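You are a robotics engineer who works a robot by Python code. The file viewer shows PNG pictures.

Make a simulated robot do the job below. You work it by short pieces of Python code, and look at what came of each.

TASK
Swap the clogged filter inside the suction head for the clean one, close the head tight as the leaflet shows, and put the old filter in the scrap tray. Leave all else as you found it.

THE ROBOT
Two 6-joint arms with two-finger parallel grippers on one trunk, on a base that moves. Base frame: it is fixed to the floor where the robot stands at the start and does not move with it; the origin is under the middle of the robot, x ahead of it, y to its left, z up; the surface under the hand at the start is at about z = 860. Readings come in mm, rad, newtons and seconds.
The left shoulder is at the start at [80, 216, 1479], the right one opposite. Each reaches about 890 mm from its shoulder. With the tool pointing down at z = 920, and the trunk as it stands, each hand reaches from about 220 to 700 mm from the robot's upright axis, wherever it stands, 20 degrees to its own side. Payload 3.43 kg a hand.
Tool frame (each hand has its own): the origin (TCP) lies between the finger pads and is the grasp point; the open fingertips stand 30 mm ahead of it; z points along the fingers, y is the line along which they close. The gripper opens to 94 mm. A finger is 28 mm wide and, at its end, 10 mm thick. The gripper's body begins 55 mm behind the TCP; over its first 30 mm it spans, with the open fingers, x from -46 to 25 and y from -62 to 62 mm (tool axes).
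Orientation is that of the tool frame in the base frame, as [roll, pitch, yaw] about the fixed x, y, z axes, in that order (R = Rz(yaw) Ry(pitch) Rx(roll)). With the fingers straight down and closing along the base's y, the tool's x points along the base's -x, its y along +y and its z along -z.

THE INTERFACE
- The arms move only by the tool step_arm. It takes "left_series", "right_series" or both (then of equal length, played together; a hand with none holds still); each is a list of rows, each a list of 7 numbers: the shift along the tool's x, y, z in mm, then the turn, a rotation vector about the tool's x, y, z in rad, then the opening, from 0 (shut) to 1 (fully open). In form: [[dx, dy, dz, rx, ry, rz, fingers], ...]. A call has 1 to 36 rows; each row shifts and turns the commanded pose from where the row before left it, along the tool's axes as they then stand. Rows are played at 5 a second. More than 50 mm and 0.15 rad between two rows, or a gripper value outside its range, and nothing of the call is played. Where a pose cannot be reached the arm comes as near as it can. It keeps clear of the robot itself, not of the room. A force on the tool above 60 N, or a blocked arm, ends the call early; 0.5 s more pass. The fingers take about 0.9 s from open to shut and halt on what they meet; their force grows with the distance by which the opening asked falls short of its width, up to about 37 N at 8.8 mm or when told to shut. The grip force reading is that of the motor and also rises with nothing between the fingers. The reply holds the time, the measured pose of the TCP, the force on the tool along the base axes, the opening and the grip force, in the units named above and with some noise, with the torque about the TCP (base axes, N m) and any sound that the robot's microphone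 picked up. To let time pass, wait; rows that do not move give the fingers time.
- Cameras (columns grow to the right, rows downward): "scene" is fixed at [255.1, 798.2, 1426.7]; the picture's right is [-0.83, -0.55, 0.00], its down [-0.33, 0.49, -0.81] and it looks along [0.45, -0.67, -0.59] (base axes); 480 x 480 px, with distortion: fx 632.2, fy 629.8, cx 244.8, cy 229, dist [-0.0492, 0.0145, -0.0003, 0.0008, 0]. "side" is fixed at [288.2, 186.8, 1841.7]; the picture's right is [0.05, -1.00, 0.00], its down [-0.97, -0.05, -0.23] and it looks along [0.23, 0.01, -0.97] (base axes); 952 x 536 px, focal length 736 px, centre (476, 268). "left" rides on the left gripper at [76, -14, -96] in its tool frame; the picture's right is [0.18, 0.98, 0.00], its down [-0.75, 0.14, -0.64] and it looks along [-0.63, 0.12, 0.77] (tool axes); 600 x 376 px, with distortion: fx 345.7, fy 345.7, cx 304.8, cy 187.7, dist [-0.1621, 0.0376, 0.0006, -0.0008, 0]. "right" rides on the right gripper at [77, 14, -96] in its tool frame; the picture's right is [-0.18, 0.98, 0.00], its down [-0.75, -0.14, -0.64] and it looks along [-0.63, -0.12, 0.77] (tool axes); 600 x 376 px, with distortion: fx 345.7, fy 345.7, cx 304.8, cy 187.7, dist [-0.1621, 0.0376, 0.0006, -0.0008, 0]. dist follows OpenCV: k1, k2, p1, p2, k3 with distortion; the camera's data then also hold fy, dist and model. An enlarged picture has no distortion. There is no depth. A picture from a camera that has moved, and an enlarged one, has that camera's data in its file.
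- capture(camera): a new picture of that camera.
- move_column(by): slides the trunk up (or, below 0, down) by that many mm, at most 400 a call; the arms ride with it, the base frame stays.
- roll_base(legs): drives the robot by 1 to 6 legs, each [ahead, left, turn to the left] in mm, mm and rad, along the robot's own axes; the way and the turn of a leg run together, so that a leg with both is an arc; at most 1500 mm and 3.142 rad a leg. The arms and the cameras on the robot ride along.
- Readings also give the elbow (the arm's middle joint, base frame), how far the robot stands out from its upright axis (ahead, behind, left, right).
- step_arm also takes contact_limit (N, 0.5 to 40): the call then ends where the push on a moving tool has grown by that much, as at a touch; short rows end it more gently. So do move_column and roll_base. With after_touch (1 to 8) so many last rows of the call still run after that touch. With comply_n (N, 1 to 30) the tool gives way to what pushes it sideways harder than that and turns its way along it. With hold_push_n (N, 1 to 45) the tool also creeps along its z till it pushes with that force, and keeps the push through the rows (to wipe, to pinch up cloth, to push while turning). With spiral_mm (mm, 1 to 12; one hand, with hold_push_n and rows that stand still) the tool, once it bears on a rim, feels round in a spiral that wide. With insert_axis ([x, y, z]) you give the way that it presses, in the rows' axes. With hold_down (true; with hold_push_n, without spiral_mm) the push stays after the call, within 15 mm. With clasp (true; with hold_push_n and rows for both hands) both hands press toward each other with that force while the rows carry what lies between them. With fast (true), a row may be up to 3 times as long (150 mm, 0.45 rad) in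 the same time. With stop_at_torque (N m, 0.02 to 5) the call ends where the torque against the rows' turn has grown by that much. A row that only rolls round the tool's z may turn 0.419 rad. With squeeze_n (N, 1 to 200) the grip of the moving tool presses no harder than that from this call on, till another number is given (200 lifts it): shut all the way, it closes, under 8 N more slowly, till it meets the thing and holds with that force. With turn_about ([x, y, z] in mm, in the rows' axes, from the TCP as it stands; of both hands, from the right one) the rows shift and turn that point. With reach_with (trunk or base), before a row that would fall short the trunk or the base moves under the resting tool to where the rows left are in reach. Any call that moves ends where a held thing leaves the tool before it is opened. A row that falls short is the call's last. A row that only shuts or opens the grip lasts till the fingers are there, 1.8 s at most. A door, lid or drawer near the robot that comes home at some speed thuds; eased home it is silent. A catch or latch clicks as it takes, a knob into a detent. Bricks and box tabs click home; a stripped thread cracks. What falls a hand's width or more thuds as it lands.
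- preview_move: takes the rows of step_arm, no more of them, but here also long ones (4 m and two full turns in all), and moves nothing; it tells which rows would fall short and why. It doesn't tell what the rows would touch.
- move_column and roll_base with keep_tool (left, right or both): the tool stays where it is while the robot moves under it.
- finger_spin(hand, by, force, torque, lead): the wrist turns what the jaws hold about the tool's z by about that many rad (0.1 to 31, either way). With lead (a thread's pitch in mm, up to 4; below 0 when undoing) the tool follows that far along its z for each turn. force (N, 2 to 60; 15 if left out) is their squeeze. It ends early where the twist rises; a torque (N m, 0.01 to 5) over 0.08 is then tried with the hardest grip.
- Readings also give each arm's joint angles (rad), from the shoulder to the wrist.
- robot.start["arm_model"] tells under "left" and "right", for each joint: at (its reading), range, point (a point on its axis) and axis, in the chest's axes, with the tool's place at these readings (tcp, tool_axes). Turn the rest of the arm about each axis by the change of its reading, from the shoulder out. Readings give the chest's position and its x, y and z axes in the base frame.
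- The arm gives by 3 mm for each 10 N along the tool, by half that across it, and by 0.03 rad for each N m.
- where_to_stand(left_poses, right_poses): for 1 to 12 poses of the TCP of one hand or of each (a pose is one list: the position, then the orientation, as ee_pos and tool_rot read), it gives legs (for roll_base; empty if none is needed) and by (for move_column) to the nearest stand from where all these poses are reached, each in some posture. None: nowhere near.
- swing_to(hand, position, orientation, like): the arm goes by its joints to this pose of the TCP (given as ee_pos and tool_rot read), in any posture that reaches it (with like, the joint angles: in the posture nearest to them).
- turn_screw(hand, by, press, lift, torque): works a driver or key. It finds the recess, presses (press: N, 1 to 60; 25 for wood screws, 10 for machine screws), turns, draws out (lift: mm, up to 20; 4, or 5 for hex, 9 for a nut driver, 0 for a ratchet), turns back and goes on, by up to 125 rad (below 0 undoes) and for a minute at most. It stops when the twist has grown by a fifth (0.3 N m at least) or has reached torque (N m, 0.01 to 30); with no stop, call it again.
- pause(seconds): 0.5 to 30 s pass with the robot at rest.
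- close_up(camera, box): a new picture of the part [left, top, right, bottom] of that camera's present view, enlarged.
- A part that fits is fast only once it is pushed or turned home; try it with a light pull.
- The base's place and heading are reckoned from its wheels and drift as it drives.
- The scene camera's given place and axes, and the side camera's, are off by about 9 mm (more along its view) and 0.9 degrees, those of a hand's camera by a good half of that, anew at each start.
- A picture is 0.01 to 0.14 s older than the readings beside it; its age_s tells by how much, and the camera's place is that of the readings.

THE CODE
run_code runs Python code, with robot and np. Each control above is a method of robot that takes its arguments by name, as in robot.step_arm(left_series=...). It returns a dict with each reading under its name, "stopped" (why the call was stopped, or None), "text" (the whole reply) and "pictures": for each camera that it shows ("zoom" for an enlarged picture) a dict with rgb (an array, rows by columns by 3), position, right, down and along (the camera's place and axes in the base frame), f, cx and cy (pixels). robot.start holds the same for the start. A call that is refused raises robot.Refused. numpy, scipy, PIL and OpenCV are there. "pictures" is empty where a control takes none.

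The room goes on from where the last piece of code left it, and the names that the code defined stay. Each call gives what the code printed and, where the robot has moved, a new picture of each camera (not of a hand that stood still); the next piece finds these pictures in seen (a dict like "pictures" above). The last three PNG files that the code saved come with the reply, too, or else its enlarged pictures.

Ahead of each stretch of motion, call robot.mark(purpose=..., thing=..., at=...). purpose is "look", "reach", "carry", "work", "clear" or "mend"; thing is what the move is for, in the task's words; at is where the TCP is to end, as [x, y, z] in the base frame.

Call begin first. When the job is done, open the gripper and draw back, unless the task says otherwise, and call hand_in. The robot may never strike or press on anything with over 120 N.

Request:
begin()

```text
The code runs in /workdir/runs/start0.
clock: 0.0
left_ee_pos: [596.3, 229.1, 1077.0]
left_tool_rot: [-3.141, 0.0, -3.141]
left_ft_force: [-0.5, -0.1, 0.0]
left_wrist_torque: [0.0, 0.0, 0.0]
left_finger_gap: 93.9
left_gripper_force: 0.2
left_joint angles: [0.028, 0.518, 0.0, 1.487, 0.0, -2.007, -0.026]
left_elbow: [291.5, 222.0, 1182.4]
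right_ee_pos: [465.1, -236.4, 1008.9]
right_tool_rot: [-3.139, 0.001, -3.141]
right_ft_force: [-0.4, 0.0, -0.1]
right_wrist_torque: [0.01, 0.01, -0.01]
right_finger_gap: 94.0
right_gripper_force: 0.1
right_joint angles: [0.056, 0.113, 0.0, 1.864, -0.002, -1.976, -0.058]
right_elbow: [158.0, -219.6, 1125.3]
trunk travel left (down, up): [-810.0, 30.0]
robot x, y, heading: [1.6, -1.0, 0.007]
stands out: [641.0, 332.0, 304.0, 305.0]
chest position: [-0.3, -0.8, 1478.7]
chest axes: [[1.0, 0.0, -0.0003], [0.0, 1.0, 0.0], [0.0003, 0.0, 1.0]]
at 0 s; pictures: scene, right, left, side
```

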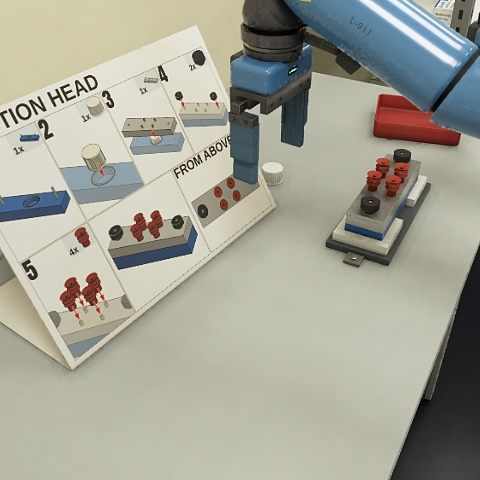

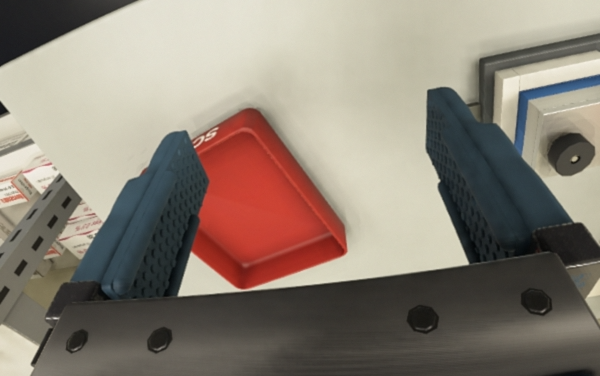

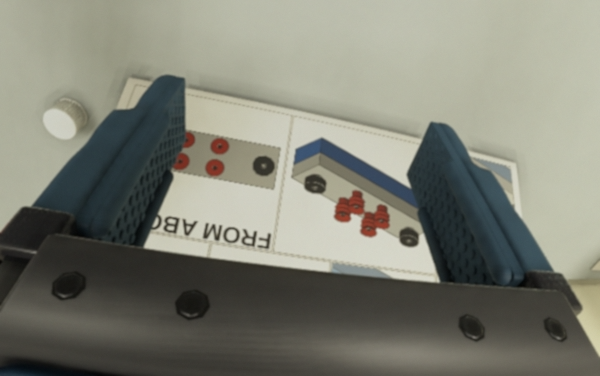

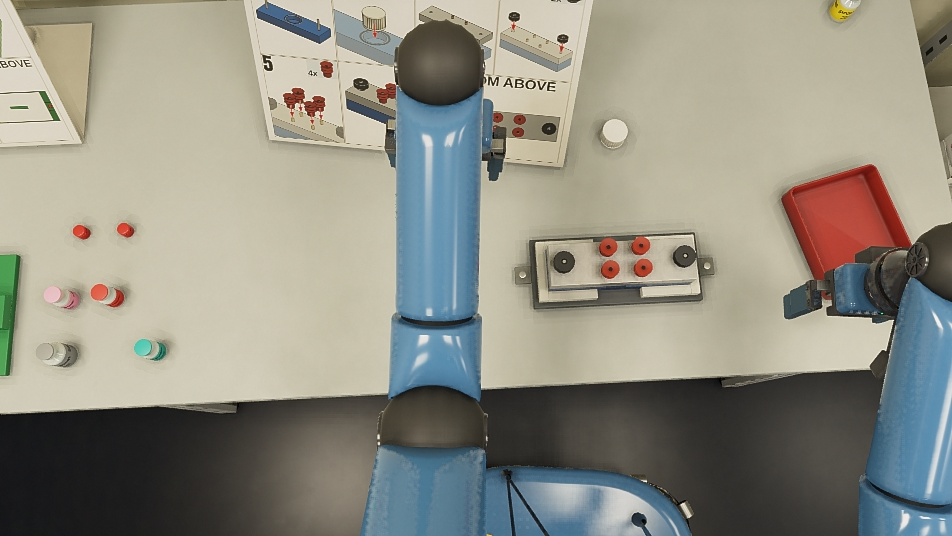

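```python
from PIL import Image
import os
def save(p,name):
    Image.fromarray(p['rgb'].astype(np.uint8)).save(name)
r=robot.close_up(camera='scene',box=[0,20,280,300]); save(r['pictures']['zoom'],'a.png')
print(r['pictures']['zoom']['rgb'].shape, {k:v for k,v in r['pictures']['zoom'].items() if k!='rgb'})
r=robot.close_up(camera='scene',box=[310,130,450,270]); save(r['pictures']['zoom'],'b.png')
r=robot.close_up(camera='side',box=[500,200,730,330]); save(r['pictures']['zoom'],'c.png')
print(robot.start.keys())
print(robot.start['arm_model'])
```

```text
(480, 480, 3) {'position': array([ 255.1,  798.2, 1426.7]), 'right': array([-0.8331, -0.5531,  0.    ]), 'down': array([-0.3251,  0.4897, -0.809 ]), 'along': array([ 0.4475, -0.674 , -0.5877]), 'f': 1067.5, 'cx': 419.5, 'cy': 358.5, 'age_s': 0.039}
dict_keys(['stopped', 'text', 'clock', 'left_ee_pos', 'left_tool_rot', 'left_ft_force', 'left_wrist_torque', 'left_finger_gap', 'left_gripper_force', 'left_joint angles', 'left_elbow', 'right_ee_pos', 'right_tool_rot', 'right_ft_force', 'right_wrist_torque', 'right_finger_gap', 'right_gripper_force', 'right_joint angles', 'right_elbow', 'trunk travel left (down, up)', 'robot x, y, heading', 'stands out', 'chest position', 'chest axes', 'pictures', 'arm_model'])
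{'left': {'at': [0.02705, 0.51871, 0.0, 1.48754, 0.0, -2.00626, -0.02705], 'range': [[-1.8675, 1.8675], [-1.15192, 2.16421], [0.0, 0.0], [0.03491, 2.56563], [-2.86234, 2.86234], [-2.00713, 2.00713], [-3.00197, 3.00197]], 'point': [[79.6, 215.6, 102.1], [79.6, 215.6, 0.2], [133.5, 217.1, -94.2], [291.4, 221.4, -296.1], [399.2, 224.3, -286.8], [594.8, 229.6, -195.7], [594.9, 229.6, -265.7]], 'axis': [[-0.0003, 0.0, 1.0], [0.0271, -0.9996, 0.0], [0.0, 0.0, 0.0], [0.0271, -0.9996, 0.0], [-0.9062, -0.0245, -0.4221], [0.0271, -0.9996, 0.0], [-0.0002, 0.0, 1.0]], 'slides': [False, False, False, False, False, False, False], 'tcp': [594.9, 229.6, -400.7], 'tool_axes': [[-1.0, 0.0, -0.0002], [0.0, 1.0, 0.0], [0.0002, 0.0, -1.0]]}, 'right': {'at': [0.0555, 0.1131, 0.0, 1.86331, -0.00105, -1.97501, -0.05777], 'range': [[-1.8675, 1.8675], [-1.15192, 2.16421], [0.0, 0.0], [0.03491, 2.56563], [-2.86234, 2.86234], [-2.00713, 2.00713], [-3.00197, 3.00197]], 'point': [[79.6, -215.6, 102.1], [79.6, -215.6, 0.2], [91.9, -216.3, -107.8], [157.3, -219.9, -355.7], [265.1, -225.9, -349.6], [463.2, -236.9, -264.4], [463.3, -237.0, -334.4]], 'axis': [[0.0003, 0.0, -1.0], [-0.0555, -0.9985, 0.0], [0.0, 0.0, 0.0], [-0.0555, -0.9985, 0.0], [0.9174, -0.051, 0.3947], [-0.0559, -0.9984, 0.0009], [0.0014, -0.001, -1.0]], 'slides': [False, False, False, False, False, False, False], 'tcp': [463.5, -237.1, -469.4], 'tool_axes': [[-1.0, -0.0019, -0.0014], [-0.0019, 1.0, -0.001], [0.0014, -0.001, -1.0]]}}
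at 0 s; pictures: a.png, b.png, c.png
```

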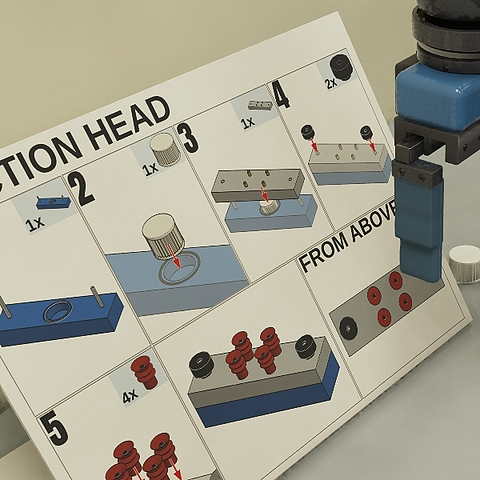

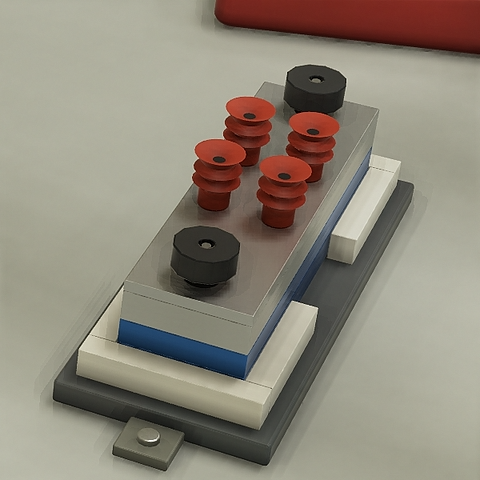

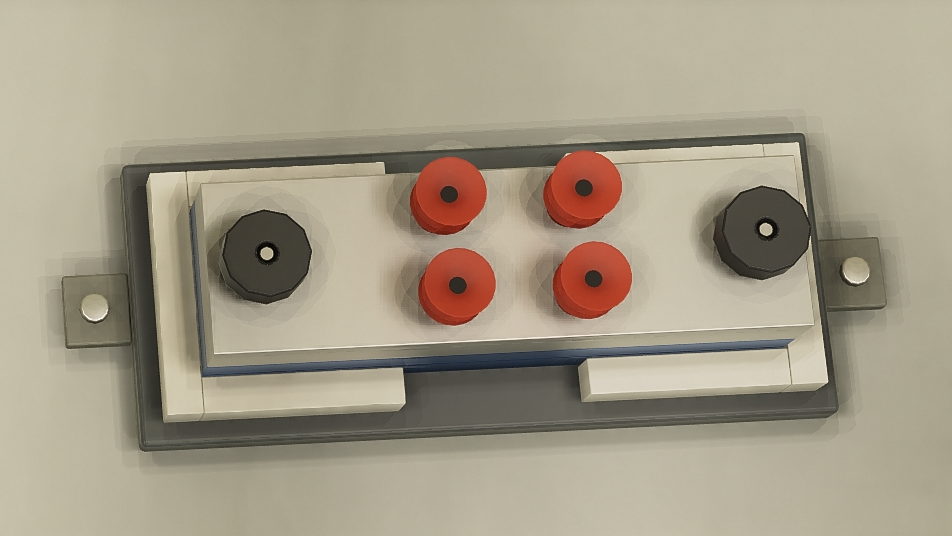

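```python
r=robot.close_up(camera='side',box=[240,0,600,180]); save(r['pictures']['zoom'],'a.png')
r=robot.close_up(camera='scene',box=[110,40,240,170]); save(r['pictures']['zoom'],'b.png')
r=robot.close_up(camera='scene',box=[0,90,150,240]); save(r['pictures']['zoom'],'c.png')
```

```text
at 0 s; pictures: a.png, b.png, c.png
```

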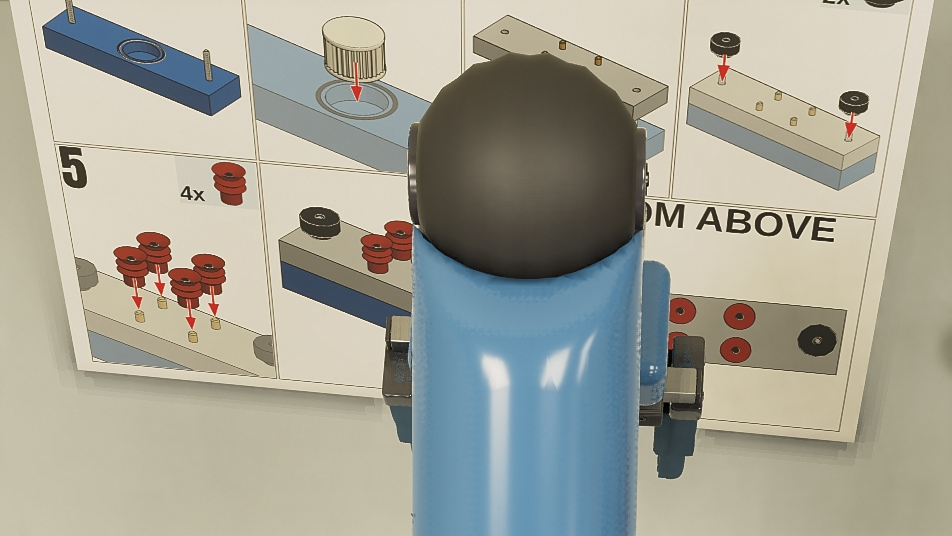

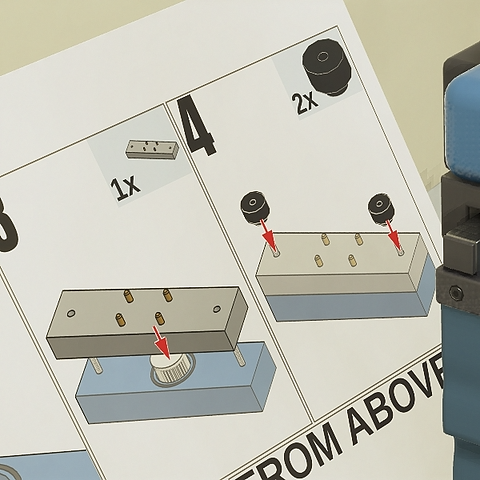

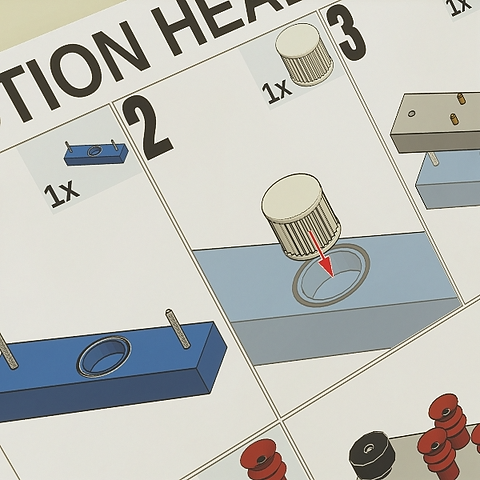

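```python
r=robot.close_up(camera='scene',box=[20,190,220,390]); save(r['pictures']['zoom'],'a.png')
r=robot.close_up(camera='scene',box=[232,135,312,215]); save(r['pictures']['zoom'],'b.png')
r=robot.close_up(camera='left',box=[15,80,125,150]); save(r['pictures']['zoom'],'c.png')
```

```text
at 0 s; pictures: a.png, b.png, c.png
```

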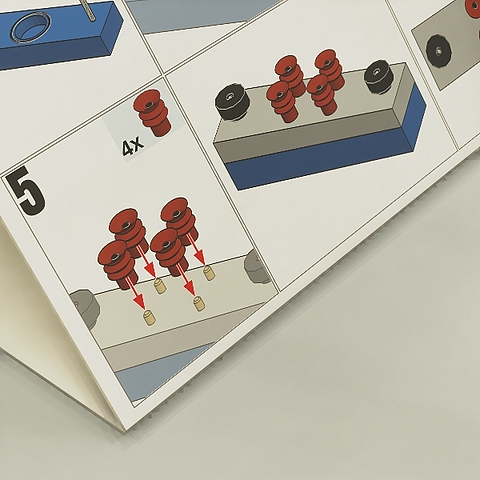

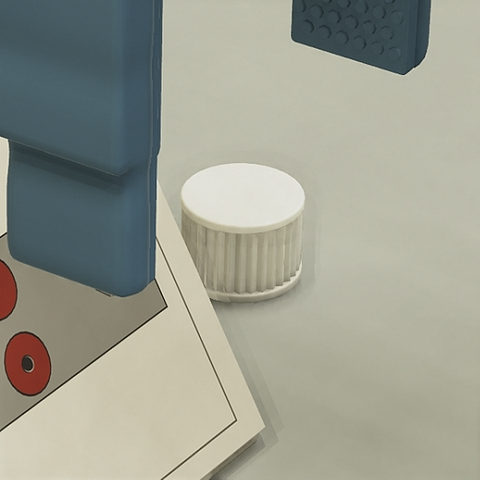

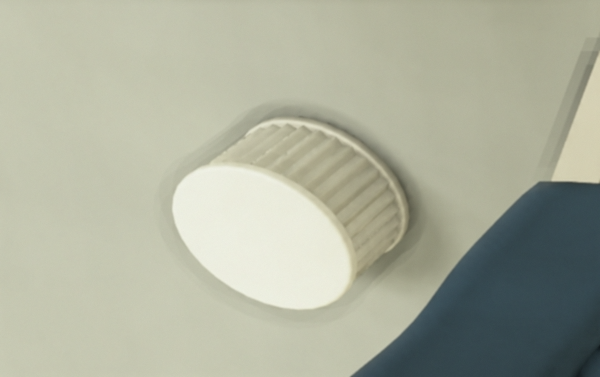

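```python
from scipy.spatial.transform import Rotation as Rot
import cv2
def ray(p,u,v):
    if 'dist' in p and p['dist'] is not None:
        K=np.array([[p['f'],0,p['cx']],[0,p.get('fy',p['f']),p['cy']],[0,0,1.]])
        x,y=cv2.undistortPoints(np.array([[[u,v]]],float),K,np.array(p['dist'],float))[0,0]
    else:
        x=(u-p['cx'])/p['f']; y=(v-p['cy'])/p.get('fy',p['f'])
    d=np.array(p['along'])+x*np.array(p['right'])+y*np.array(p['down'])
    return np.array(p['position'],float), d/np.linalg.norm(d)
def onz(p,u,v,z):
    o,d=ray(p,u,v); return o+d*(z-o[2])/d[2]
def tri(*obs):
    A=np.zeros((3,3));b=np.zeros(3);L=[]
    for p,u,v in obs:
        o,d=ray(p,u,v);M=np.eye(3)-np.outer(d,d);A+=M;b+=M@o;L.append((o,M))
    x=np.linalg.solve(A,b)
    return x.round(1),[round(float(np.linalg.norm(M@(x-o))),1) for o,M in L]
def proj(p,X):
    d=np.array(X,float)-np.array(p['position'])
    c=np.array([d@p['right'],d@p['down'],d@p['along']])
    if 'dist' in p and p['dist'] is not None:
        K=np.array([[p['f'],0,p['cx']],[0,p.get('fy',p['f']),p['cy']],[0,0,1.]])
        return cv2.projectPoints(c[None],np.zeros(3),np.zeros(3),K,np.array(p['dist'],float))[0][0,0]
    return np.array([p['cx']+p['f']*c[0]/c[2],p['cy']+p.get('fy',p['f'])*c[1]/c[2]])
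def zoom(cam,box,name=None):
    p=robot.close_up(camera=cam,box=[int(x) for x in box])['pictures']['zoom']
    if name: save(p,name)
    return p
S0=robot.start['pictures']
print({k:v for k,v in S0['left'].items() if k!='rgb'})
zs1=zoom('scene',[330,170,410,250],'a.png')
zs2=zoom('scene',[360,135,440,215],'b.png')
zr=zoom('right',[470,50,600,200],'c.png')
zd=zoom('side',[500,200,730,330])
zsc=zoom('scene',[310,130,450,270])
print(zr['rgb'].shape)
print('nutL',tri((zd,266.5,253.5),(zsc,207,244)))
print('nutR',tri((zd,766,229.5),(zsc,316,78)))
for a,b in [((449,194),(220,157)),((457,285),(284,175)),((584,187),(251,114)),((594,279),(314,130))]:
    print('cup',tri((zd,*a),(zsc,*b)))
for a,b in [((202,184),(125,280)),((214,353),(253,316)),((795,156),(263,82)),((814,324),(380,107))]:
    print('corner',tri((zd,*a),(zsc,*b)))
print('screw',tri((zd,94,307),(zsc,148,435)))
```

```text
{'position': array([ 519.1,  214.8, 1173.9]), 'right': array([-1.856e-01,  9.826e-01,  4.000e-04]), 'down': array([0.7532, 0.142 , 0.6423]), 'along': array([ 0.6311,  0.1196, -0.7664]), 'f': 345.7, 'cx': 304.8, 'cy': 187.7, 'fy': 345.7, 'dist': array([-0.1621,  0.0376,  0.0006, -0.0008,  0.    ]), 'model': 'radial', 'age_s': 0.03}
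(377, 600, 3)
nutL (array([517.5,  86.3, 939.4]), [1.1, 1.1])
nutR (array([532.1, -65.9, 941.9]), [0.8, 0.8])
cup (array([537. ,  31.9, 947.2]), [1.0, 1.0])
cup (array([508.7,  29.2, 946.3]), [1.0, 1.0])
cup (array([540.9,  -9.2, 947.5]), [1.2, 1.2])
cup (array([512.3, -12.2, 947.1]), [1.1, 1.1])
corner (array([543.6, 105.1, 922.2]), [0.9, 0.9])
corner (array([489.1,  99.9, 922.4]), [1.3, 1.3])
corner (array([561.7, -80.5, 923.8]), [0.5, 0.5])
corner (array([506.3, -84.7, 926. ]), [1.4, 1.4])
screw (array([513.5, 134.9, 873.1]), [1.2, 1.2])
at 0 s; pictures: a.png, b.png, c.png
```

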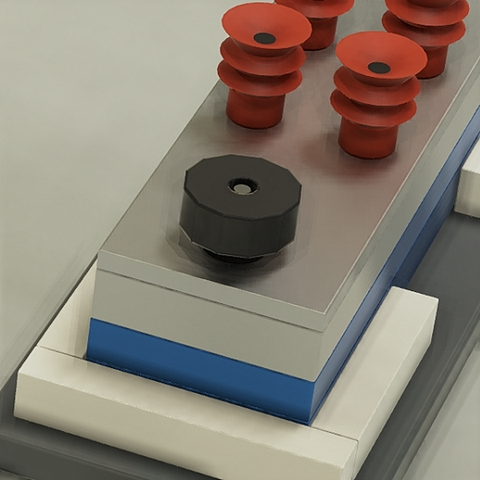

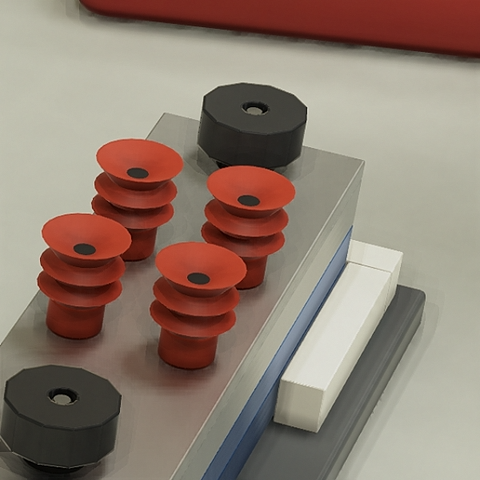

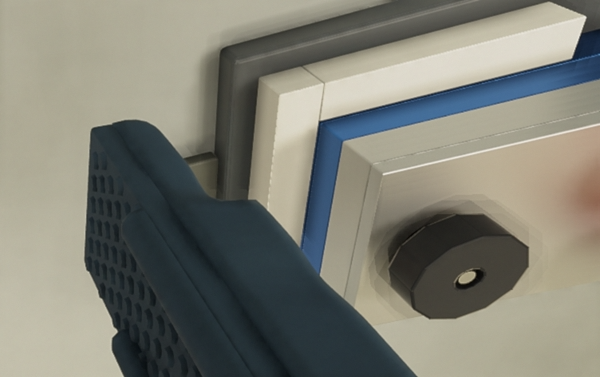

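```python
from PIL import ImageDraw
def pose(r,h): return np.array(r[h+'_ee_pos'],float), Rot.from_euler('xyz',r[h+'_tool_rot']).as_matrix()
st=robot.start
def tips(r,h,gap=None):
    P,R=pose(r,h); g=(r[h+'_finger_gap'] if gap is None else gap)/2
    return {(sx,sy,k):P+R@np.array([14*sx,sy*(g+10*k),30]) for sx in(-1,1) for sy in(-1,1) for k in (0,1)}
def mark(p,pts,name,scale=1):
    im=Image.fromarray(p['rgb'].astype(np.uint8)); 
    if scale!=1: im=im.resize((int(im.width*scale),int(im.height*scale)),Image.LANCZOS)
    d=ImageDraw.Draw(im)
    for X in pts:
        u,v=(proj(p,X)+.5)*scale-.5; d.line([u-4,v,u+4,v],fill=(0,255,0)); d.line([u,v-4,u,v+4],fill=(0,255,0))
    im.save(name)
zt1=zoom('right',[120,105,260,205]); mark(zt1,tips(st,'right').values(),'a.png',1.5)
zt2=zoom('right',[380,70,520,170]); mark(zt2,tips(st,'right').values(),'b.png',1.5)
zt3=zoom('scene',[222,110,322,210]); mark(zt3,tips(st,'left').values(),'c.png',1.5)
print(st['right_ee_pos'],st['right_tool_rot'])
```

```text
[465.1, -236.4, 1008.9] [-3.139, 0.001, -3.141]
at 0 s; pictures: a.png, b.png, c.png
```

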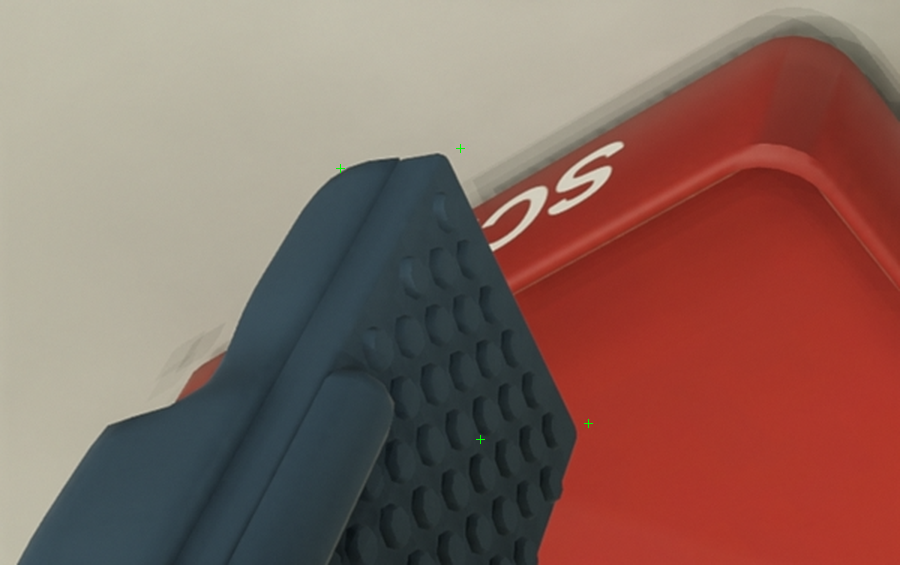

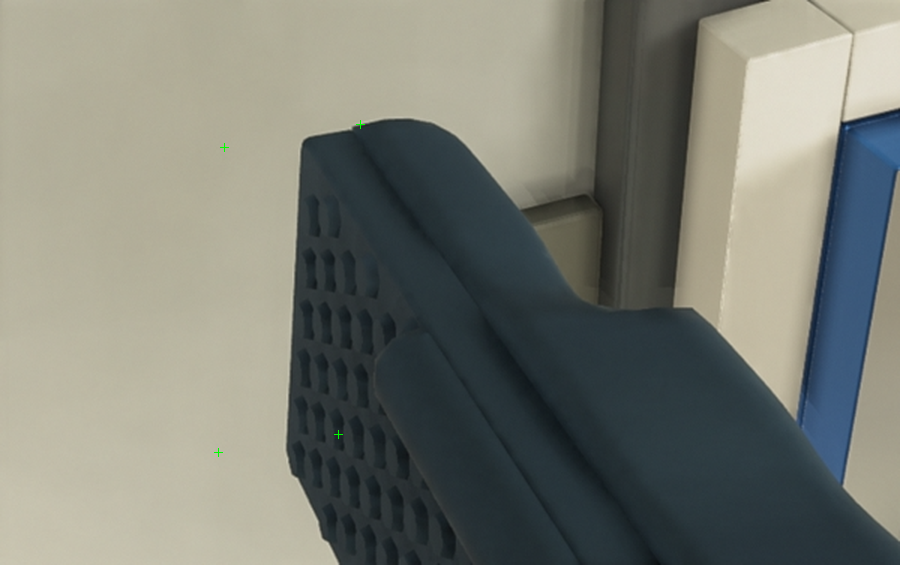

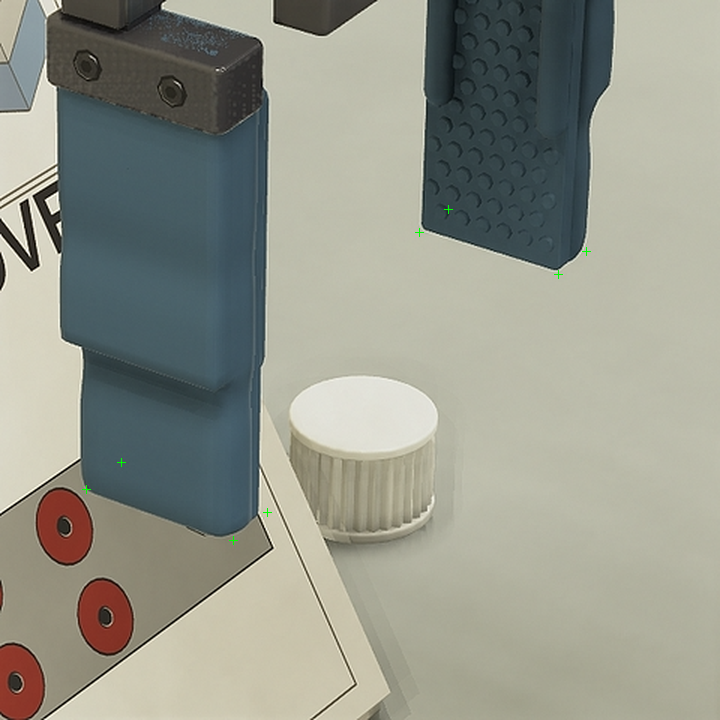

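```python
zt4=zoom('left',[110,55,250,175]); mark(zt4,tips(st,'left').values(),'a.png',1.5)
zt5=zoom('left',[365,105,505,205]); mark(zt5,tips(st,'left').values(),'b.png',1.5)
zt6=zoom('side',[760,240,920,330]); mark(zt6,tips(st,'right').values(),'c.png',1)
```

```text
at 0 s; pictures: a.png, b.png, c.png
```

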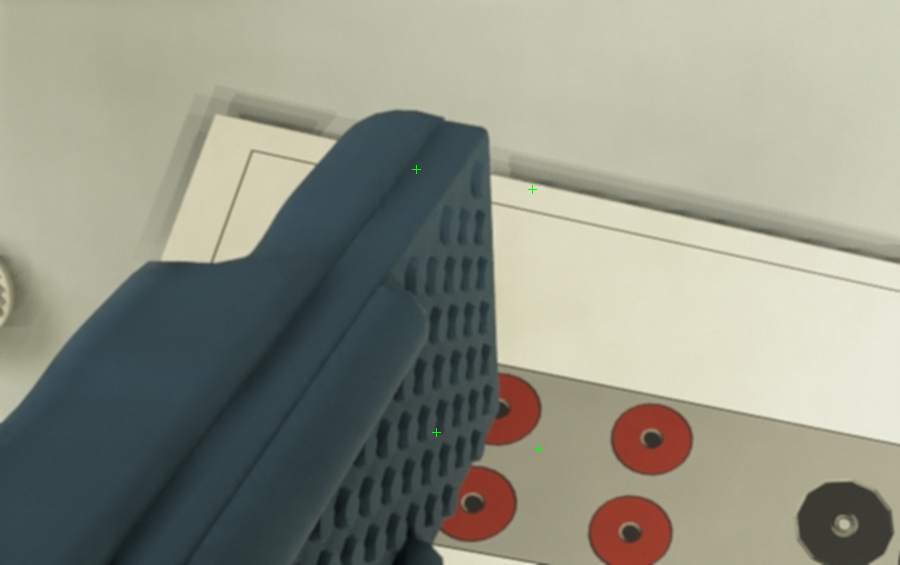

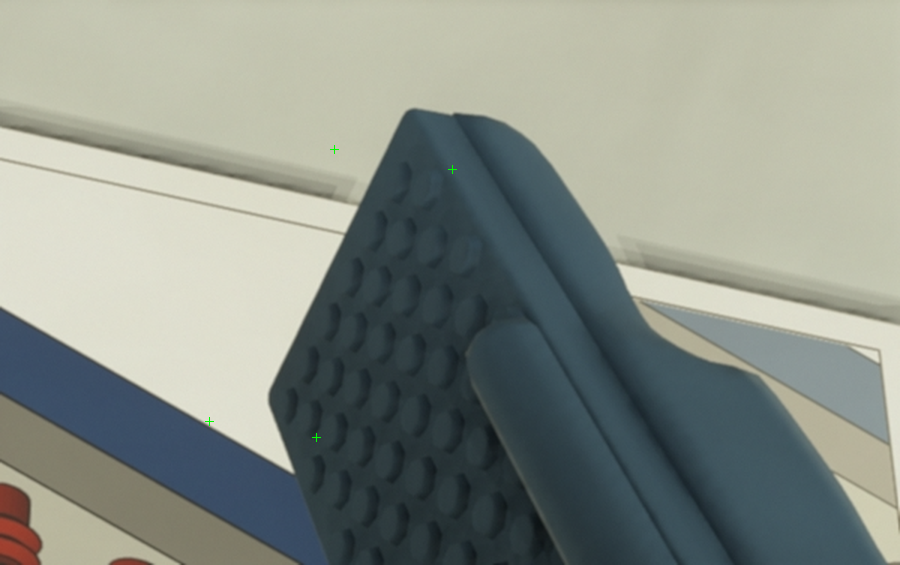

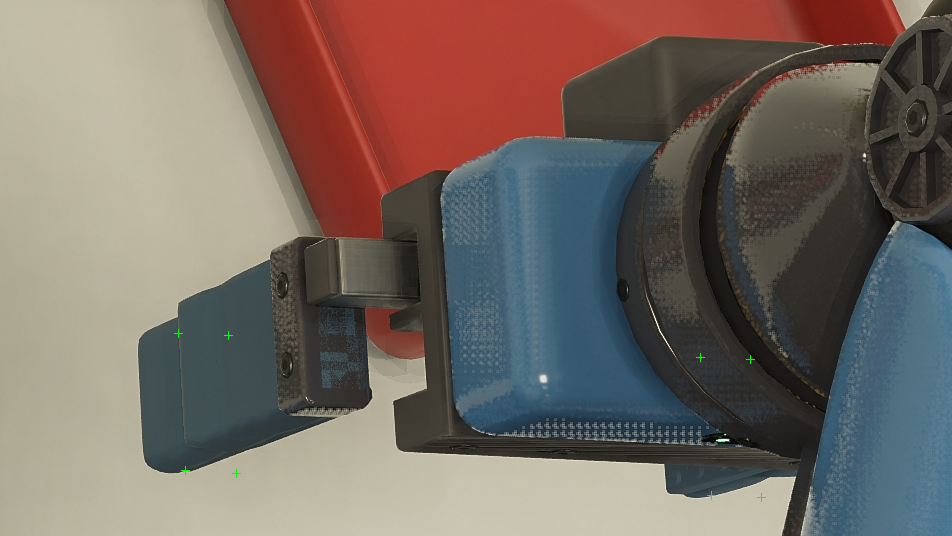

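```python
zt7=zoom('side',[470,100,650,200]); mark(zt7,tips(st,'left').values(),'a.png',1)
zt8=zoom('side',[740,150,952,310],'b.png')
zt9=zoom('scene',[360,70,480,190],'c.png')
zfs=zoom('scene',[232,135,312,215]); zfl=zoom('left',[15,80,125,150])
```

```text
at 0 s; pictures: a.png, b.png, c.png
```

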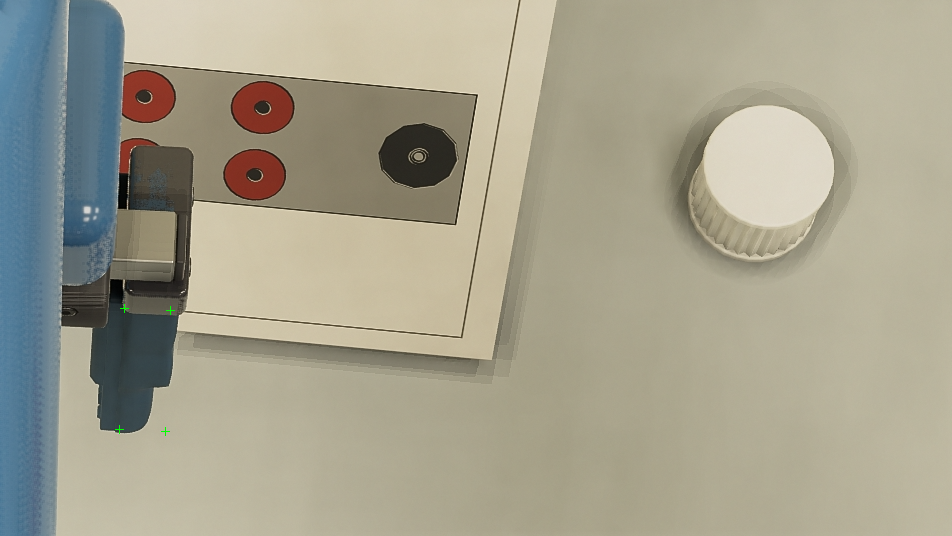

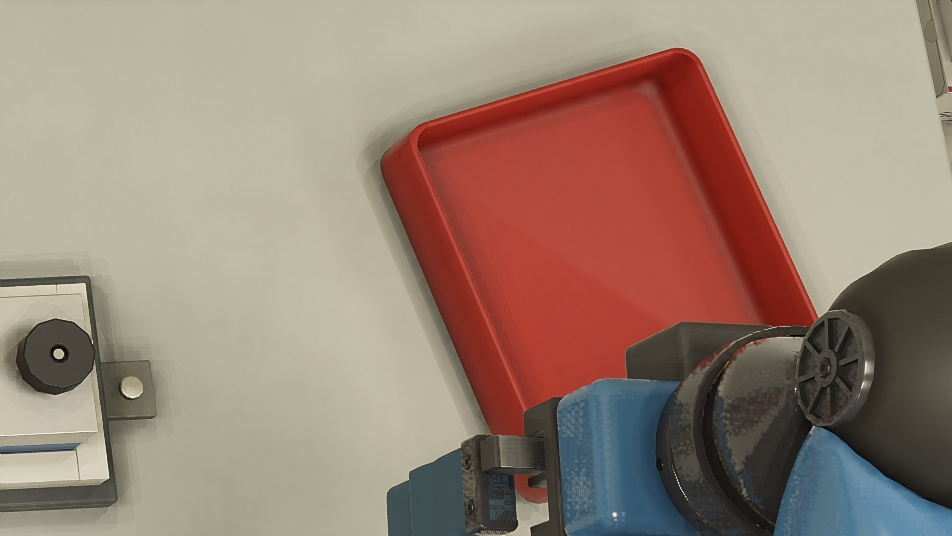

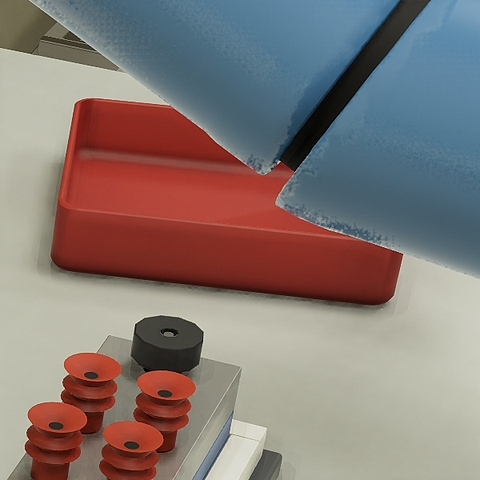

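```python
from scipy.optimize import least_squares
CAMS=['scene','side','left','right']
OBS=[]   # (cam, pic, state, name, u, v, sigma_px)
def ob(cam,p,r,name,u,v,s=1.5,sc=1): OBS.append((cam,p,r,name,(u+.5)/sc-.5,(v+.5)/sc-.5,s))
CORR={c:np.zeros(6) for c in CAMS}
def fix(cam,p,c=None):
    c=CORR[cam] if c is None else c
    A=np.array([p['right'],p['down'],p['along']],float).T
    U,_,Vt=np.linalg.svd(A);A=U@Vt
    q=dict(p); q['position']=np.array(p['position'])+A@c[:3]
    B=A@Rot.from_rotvec(c[3:]).as_matrix(); q['right'],q['down'],q['along']=B.T
    return q
PT={}; EXTRA=[]
def solve(verbose=True):
    names=sorted({o[3] for o in OBS if isinstance(o[3],str)})
    x0=[CORR[c] for c in CAMS]+[np.array([13.7,30,0.])]
    for n in names:
        if n not in PT: PT[n]=tri(*[(fix(o[0],o[1]),o[4],o[5]) for o in OBS if o[3]==n])[0]
        x0.append(PT[n])
    x0=np.concatenate(x0)
    def res(x,det=False):
        C={c:x[6*i:6*i+6] for i,c in enumerate(CAMS)}; w,tz,dg=x[24:27]
        P={n:x[27+3*i:30+3*i] for i,n in enumerate(names)}
        out=[];D=[]
        for cam,p,r,n,u,v,s in OBS:
            if isinstance(n,str): X=P[n]
            else:
                h,sx,sy=n; T,R=pose(r,h); X=T+R@np.array([w*sx,sy*(r[h+'_finger_gap']/2+dg),tz])
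            q=fix(cam,p,C[cam]); e=proj(q,X)-[u,v]
            mm=np.linalg.norm(X-q['position'])/q['f']
            sig=np.hypot(s,0.25/mm)
            out+=list(e/sig); D.append((cam,n,(e*mm).round(2)))
        for c in CAMS:
            k=1 if c in('scene','side') else .55
            out+=list(C[c][:3]/(np.array([5,5,8])*k))+list(C[c][3:]/(0.010*k))
        out+=[(w-13.8)/.4,(tz-30)/.5,dg/.5]
        for f in EXTRA: out+=list(np.atleast_1d(f(P)))
        return D if det else np.array(out)
    s=least_squares(res,x0,x_scale='jac',loss='soft_l1',f_scale=2)
    for i,c in enumerate(CAMS): CORR[c]=s.x[6*i:6*i+6]
    cov=np.linalg.inv(s.jac.T@s.jac); sd=np.sqrt(np.diag(cov))
    for i,n in enumerate(names): PT[n]=s.x[27+3*i:30+3*i]
    if verbose:
        print('cost',s.cost,'finger',s.x[24:27].round(2))
        for c in CAMS: print(c,CORR[c][:3].round(1),np.degrees(CORR[c][3:]).round(2))
        for i,n in enumerate(names): print(n,PT[n].round(1),sd[27+3*i:30+3*i].round(1))
        for d in res(s.x,True):
            if np.abs(d[2]).max()>0.6: print('  res',d)
ob('right',zt1,st,('right',1,-1),443,153,2,1.5);ob('right',zt1,st,('right',-1,-1),578,436,2,1.5)
ob('right',zt2,st,('right',1,1),303,137,2,1.5);ob('right',zt2,st,('right',-1,1),287,455,3,1.5)
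ob('left',zt4,st,('left',1,-1),488,128,2,1.5);ob('left',zt4,st,('left',-1,-1),498,392,4,1.5)
ob('left',zt5,st,('left',1,1),410,106,2,1.5);ob('left',zt5,st,('left',-1,1),268,398,2,1.5)
ob('scene',zt3,st,('left',-1,-1),421,228,2,1.5);ob('scene',zt3,st,('left',1,-1),560,270,2,1.5)
ob('side',zt6,st,('right',1,-1),667,493,3);ob('side',zt7,st,('left',1,-1),100,431,3)
for n,a,b in [('nutL',(266.5,253.5),(207,244)),('nutR',(766,229.5),(316,78)),('cupLF',(449,194),(220,157)),('cupLN',(457,285),(284,175)),('cupRF',(584,187),(251,114)),('cupRN',(594,279),(314,130)),
   ('pLF',(202,184),(125,280)),('pLN',(214,353),(253,316)),('pRF',(795,156),(263,82)),('pRN',(814,324),(380,107)),('scrL',(94,307),(148,435))]:
    ob('side',zd,st,n,*a);ob('scene',zsc,st,n,*b)
ob('right',zr,st,'nutR',467,277);ob('right',zr,st,'pRN',382,175)
ob('right',zr,st,'wRN',257,78,2.5) if False else None
ob('right',zr,st,'wRNt',280,100,3) if False else None
ob('side',zt7,st,'filt',768.5,165.5);ob('scene',zfs,st,'filt',243,194.5);ob('left',zfl,st,'filt',262,236,3)
ob('side',zt7,st,'lRU',263,107);ob('left',zt4,st,'lRU',473,503,1.5,1.5);ob('scene',zt3,st,'lRU',64,526,1.5,1.5)
ob('side',zt7,st,'lRL',255,175);ob('left',zt4,st,'lRL',501,408,2,1.5);ob('scene',zt3,st,'lRL',105,617,1.5,1.5)
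ob('side',zt7,st,'lLU',144,97);ob('left',zt4,st,'lLU',631,532,1.5,1.5)
ob('left',zt4,st,'lLL',652,439,1.5,1.5);ob('scene',zt3,st,'lLL',15,682,1.5,1.5)
ob('side',zt7,st,'lfc',462,337);ob('left',zt4,st,'lfc',252,150,1.5,1.5);ob('scene',zfs,st,'lfc',236,420)
ob('side',zt7,st,'lsc',492,358);ob('left',zt4,st,'lsc',216,115,1.5,1.5);ob('scene',zfs,st,'lsc',265,431)
EXTRA.append(lambda P:[(P['nutL'][2]-P['nutR'][2])/.4]+[(P[k][2]-P['pLF'][2])/.3 for k in('pLN','pRF','pRN')])
solve()
```

```text
cost 14.825507872906362 finger [13.64 29.88  0.58]
scene [ 0.8 -1.8  8.8] [-0.07 -0.02  0.12]
side [-1.5 -2.2 -3.8] [-0.15  0.43 -0.04]
left [-1.4  1.1 12. ] [-0.28  0.22 -0.21]
right [-1.8 -1.4  8.6] [-0.02 -0.13 -0.01]
cupLF [539.9  24.6 941.4] [0.8 0.7 1.4]
cupLN [511.4  21.8 940.5] [0.8 0.7 1.5]
cupRF [544.  -17.1 941.4] [0.8 0.8 1.5]
cupRN [515.2 -20.2 940.8] [0.8 0.8 1.5]
filt [724.8   6.  886.3] [1.2 0.9 1.6]
lLL [705.7 173.4 912. ] [1.1 0.8 1.5]
lLU [715.8 173.1 930. ] [1.8 0.7 2.7]
lRL [704.  143.5 912. ] [1.  0.7 1.4]
lRU [714.5 142.8 930.2] [1.  0.7 1.4]
lfc [678.3  84.7 872. ] [1.  0.8 1.5]
lsc [675.2  75.6 864.9] [1.1 0.8 1.6]
nutL [520.   79.7 934.3] [0.8 0.7 1.2]
nutR [535.4 -75.3 934.3] [0.7 0.6 1.2]
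pLF [546.   98.7 917.6] [0.8 0.7 1.2]
pLN [491.4  93.6 917.6] [0.8 0.7 1.2]
pRF [564.8 -89.5 917.5] [0.8 0.7 1.2]
pRN [509.8 -94.6 917.8] [0.7 0.5 1.2]
scrL [515.9 128.5 868. ] [0.9 0.8 1.5]
  res ('left', ('left', -1, -1), array([0.1 , 1.59]))
  res ('scene', 'pRF', array([ 0.78, -0.37]))
  res ('scene', 'pRN', array([-0.62,  0.57]))
at 0 s; pictures: none, as the robot has not moved
```

```python
from scipy.interpolate import PchipInterpolator
D0=np.diag([-1.,1,-1])
def RY(yaw): return Rot.from_euler('z',yaw).as_matrix()@D0
def yaw_of(R): 
    M=R@D0; return np.arctan2(M[1,0]-M[0,1],M[0,0]+M[1,1])
LAST=dict(st); GAP={'left':94.,'right':94.}
def upd(r,show=True):
    global LAST
    LAST={**LAST,**{k:v for k,v in r.items() if k!='pictures'}}
    if show: print(r['text'])
    return r
def brief(r,hs=('left','right')):
    for h in hs:
        if h+'_ee_pos' not in r: continue
        P,R=pose(r,h); y=yaw_of(R); t=Rot.from_matrix(R@RY(y).T).as_rotvec()
        print(h,P,'yaw %.3f'%y,'tilt',t[:2].round(3),'F',r[h+'_ft_force'],'T',r[h+'_wrist_torque'],'gap',r[h+'_finger_gap'],'grip',r[h+'_gripper_force'])
    print('clock',r.get('clock'),'stopped',r['stopped'])
def plan(h,wps,v=30,w=0.12,n=None,r=None):
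    """wps: list of (pos,yaw,gap); one smooth path through them, eased at both ends"""
    P,R=pose(r or LAST,h); y0=yaw_of(R); tilt=Rot.from_matrix(R@RY(y0).T).as_rotvec()
    K=[np.r_[P,y0,GAP[h]]]
    for p,y,g in wps: K.append(np.r_[p,K[-1][3] if y is None else y,K[-1][4] if g is None else g])
    K=np.array(K); d=np.maximum.reduce([np.linalg.norm(np.diff(K[:,:3],axis=0),axis=1)/v,np.abs(np.diff(K[:,3]))/w,np.full(len(K)-1,.5)])
    s=np.r_[0,np.cumsum(d)]; f=PchipInterpolator(s,K)
    N=n or max(2,int(np.ceil(s[-1]*1.25))+1)
    while True:
        t=np.arange(1,N+1)/N; a=min(.3,2.5/N)
        e=np.where(t<a,t*t/(2*a),np.where(t>1-a,(1-a)-(1-t)**2/(2*a),t-a/2))/(1-a)
        Q=f(e*s[-1]); rows=[];p0,R0=P,R
        for q,ee in zip(Q,e):
            R1=Rot.from_rotvec(tilt*(1-ee)).as_matrix()@RY(q[3])
            rows.append([*(R0.T@(q[:3]-p0)),*Rot.from_matrix(R0.T@R1).as_rotvec(),float(np.clip(q[4]/94,0,1))]); p0,R0=q[:3],R1
        A=np.array(rows)
        if np.linalg.norm(A[:,:3],axis=1).max()<49 and np.linalg.norm(A[:,3:6],axis=1).max()<.148: break
        N+=1
    return A.tolist(),K[-1][4]
def go(left=None,right=None,v=30,w=.12,preview=False,hold=0,**kw):
    W={h:x for h,x in(('left',left),('right',right)) if x}
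    n=max(len(plan(h,x,v,w)[0]) for h,x in W.items())
    PL={h:plan(h,x,v,w,n) for h,x in W.items()}
    args={h+'_series':p[0]+[[0]*6+[p[0][-1][6]]]*hold for h,p in PL.items()}
    if preview: 
        print(n,robot.preview_move(**args)['text']); return
    r=robot.step_arm(**args,**kw)
    for h in PL: GAP[h]=PL[h][1]
    upd(r,False); brief(r,W.keys()); return r
YH=0.099
nR=PT['nutR'].copy(); nL=PT['nutL'].copy()
wp=[([nR[0],nR[1],985],YH,46)]
go(right=wp,preview=True)
robot.mark(purpose='reach',thing='right thumb nut of the suction head',at=[float(nR[0]),float(nR[1]),952.])
r=go(right=wp); print(r['text'])
```

```text
9 every row is in reach
right [533.  -75.5 984.7] yaw 0.100 tilt [-0.001 -0.004] F [0.0, -0.8, 0.6] T [-0.01, 0.0, 0.01] gap 50.0 grip 0.0
clock 2.6 stopped None
clock: 2.6
left_ee_pos: [596.5, 229.1, 1076.6]
left_tool_rot: [-3.141, 0.0, -3.141]
left_ft_force: [-0.7, -0.4, -0.5]
left_wrist_torque: [-0.01, -0.01, -0.03]
left_finger_gap: 93.9
left_gripper_force: 0.0
left_joint angles: [0.026, 0.52, 0.0, 1.485, 0.0, -2.005, -0.026]
left_elbow: [291.5, 222.0, 1182.4]
right_ee_pos: [533.0, -75.5, 984.7]
right_tool_rot: [-3.14, 0.004, -3.042]
right_ft_force: [0.0, -0.8, 0.6]
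right_wrist_torque: [-0.01, 0.0, 0.01]
right_finger_gap: 50.0
right_gripper_force: 0.0
right_joint angles: [-0.3, 0.34, 0.0, 1.477, -0.002, -1.812, 0.201]
right_elbow: [228.2, -170.5, 1149.1]
right joints allow a turn about the tool's z of: [2.793, -3.142]
trunk travel left (down, up): [-810.0, 30.0]
robot x, y, heading: [1.6, -1.0, 0.007]
stands out: [642.0, 332.0, 305.0, 304.0]
chest position: [-0.4, -0.8, 1478.7]
chest axes: [[1.0, 0.0, -0.0002], [0.0, 1.0, 0.0], [0.0002, 0.0, 1.0]]
at 3 s; pictures: scene, right, side
```

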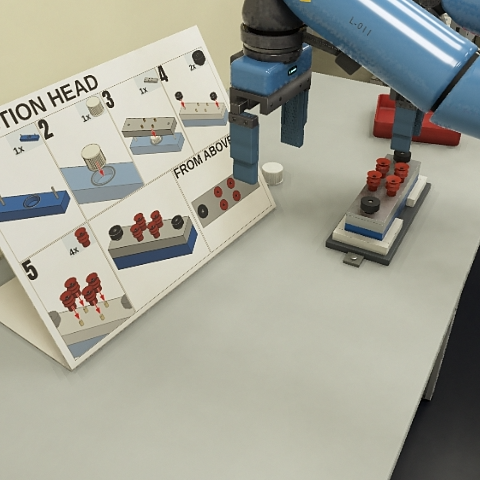

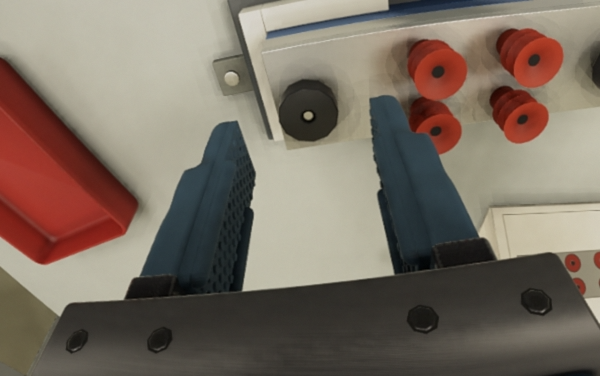

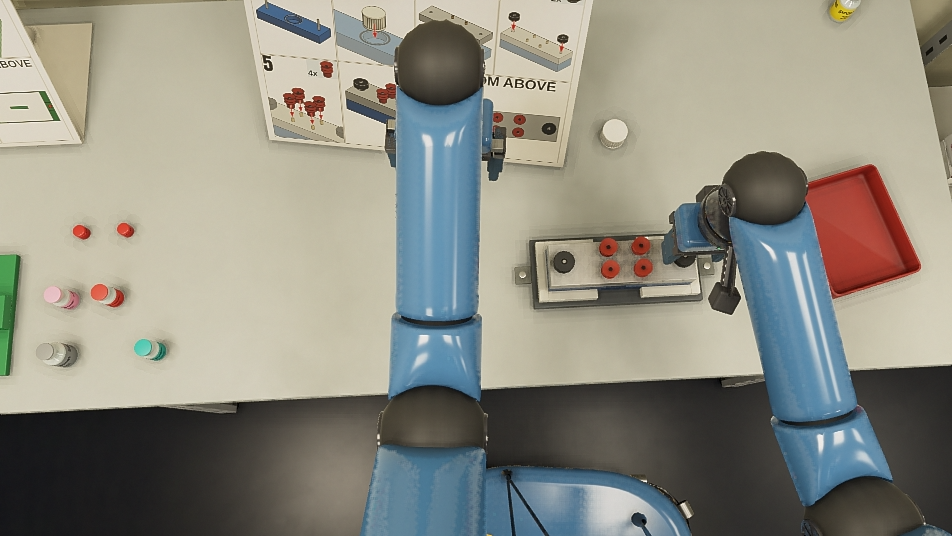

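```python
def zoomr(cam,box,name=None,pts=None,sc=1):
    r=robot.close_up(camera=cam,box=[int(x) for x in box]); p=r['pictures']['zoom']
    if 'right_ee_pos' in r: upd(r,False)
    if name: mark(fix(cam,p),pts or [],name,sc)
    return p,dict(LAST)
z1,r1=zoomr('right',[210,50,410,175],'a.png',None,1.5)
z2,r2=zoomr('right',[390,20,590,160],'b.png',None,1.5)
z3,r3=zoomr('scene',[362,100,442,180],'c.png',None,1.5)
brief(r3)
for n in ['nutR','pRN','pRF']: print(n,(proj(fix('right',z1),PT[n])+.5)*1.5-.5)
for n in ['cupRN','cupRF','cupLN','cupLF']: print(n,(proj(fix('right',z2),PT[n])+.5)*1.5-.5)
for k,X in tips(r3,'right').items(): print(k,((proj(fix('right',z1),X)+.5)*1.5-.5).round(),((proj(fix('scene',z3),X)+.5)*1.5-.5).round())
```

```text
left [ 596.5  229.1 1076.6] yaw 0.001 tilt [-0.001 -0.   ] F [-0.7, -0.4, -0.5] T [-0.01, -0.01, -0.03] gap 93.9 grip 0.0
right [533.  -75.5 984.7] yaw 0.100 tilt [-0.001 -0.004] F [0.0, -0.8, 0.6] T [-0.01, 0.0, 0.01] gap 50.0 grip 0.0
clock 2.6 stopped None
nutR [445.32388611 314.74804139]
pRN [236.56049479  28.21573786]
pRF [350.26778579 466.9019023 ]
cupRN [221.1565362  256.89652208]
cupRF [207.57001597 471.96901978]
cupLN [608.64937403 189.95862286]
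cupLF [548.0457205 419.193606 ]
(-1, -1, 0) [224. 558.] [356. 301.]
(-1, -1, 1) [129. 572.] [373. 278.]
(-1, 1, 0) [722. 481.] [273. 421.]
(-1, 1, 1) [827. 465.] [255. 446.]
(1, -1, 0) [138. 312.] [511. 335.]
(1, -1, 1) [ 31. 331.] [526. 312.]
(1, 1, 0) [702. 214.] [432. 458.]
(1, 1, 1) [821. 193.] [416. 484.]
at 3 s; pictures: a.png, b.png, c.png
```

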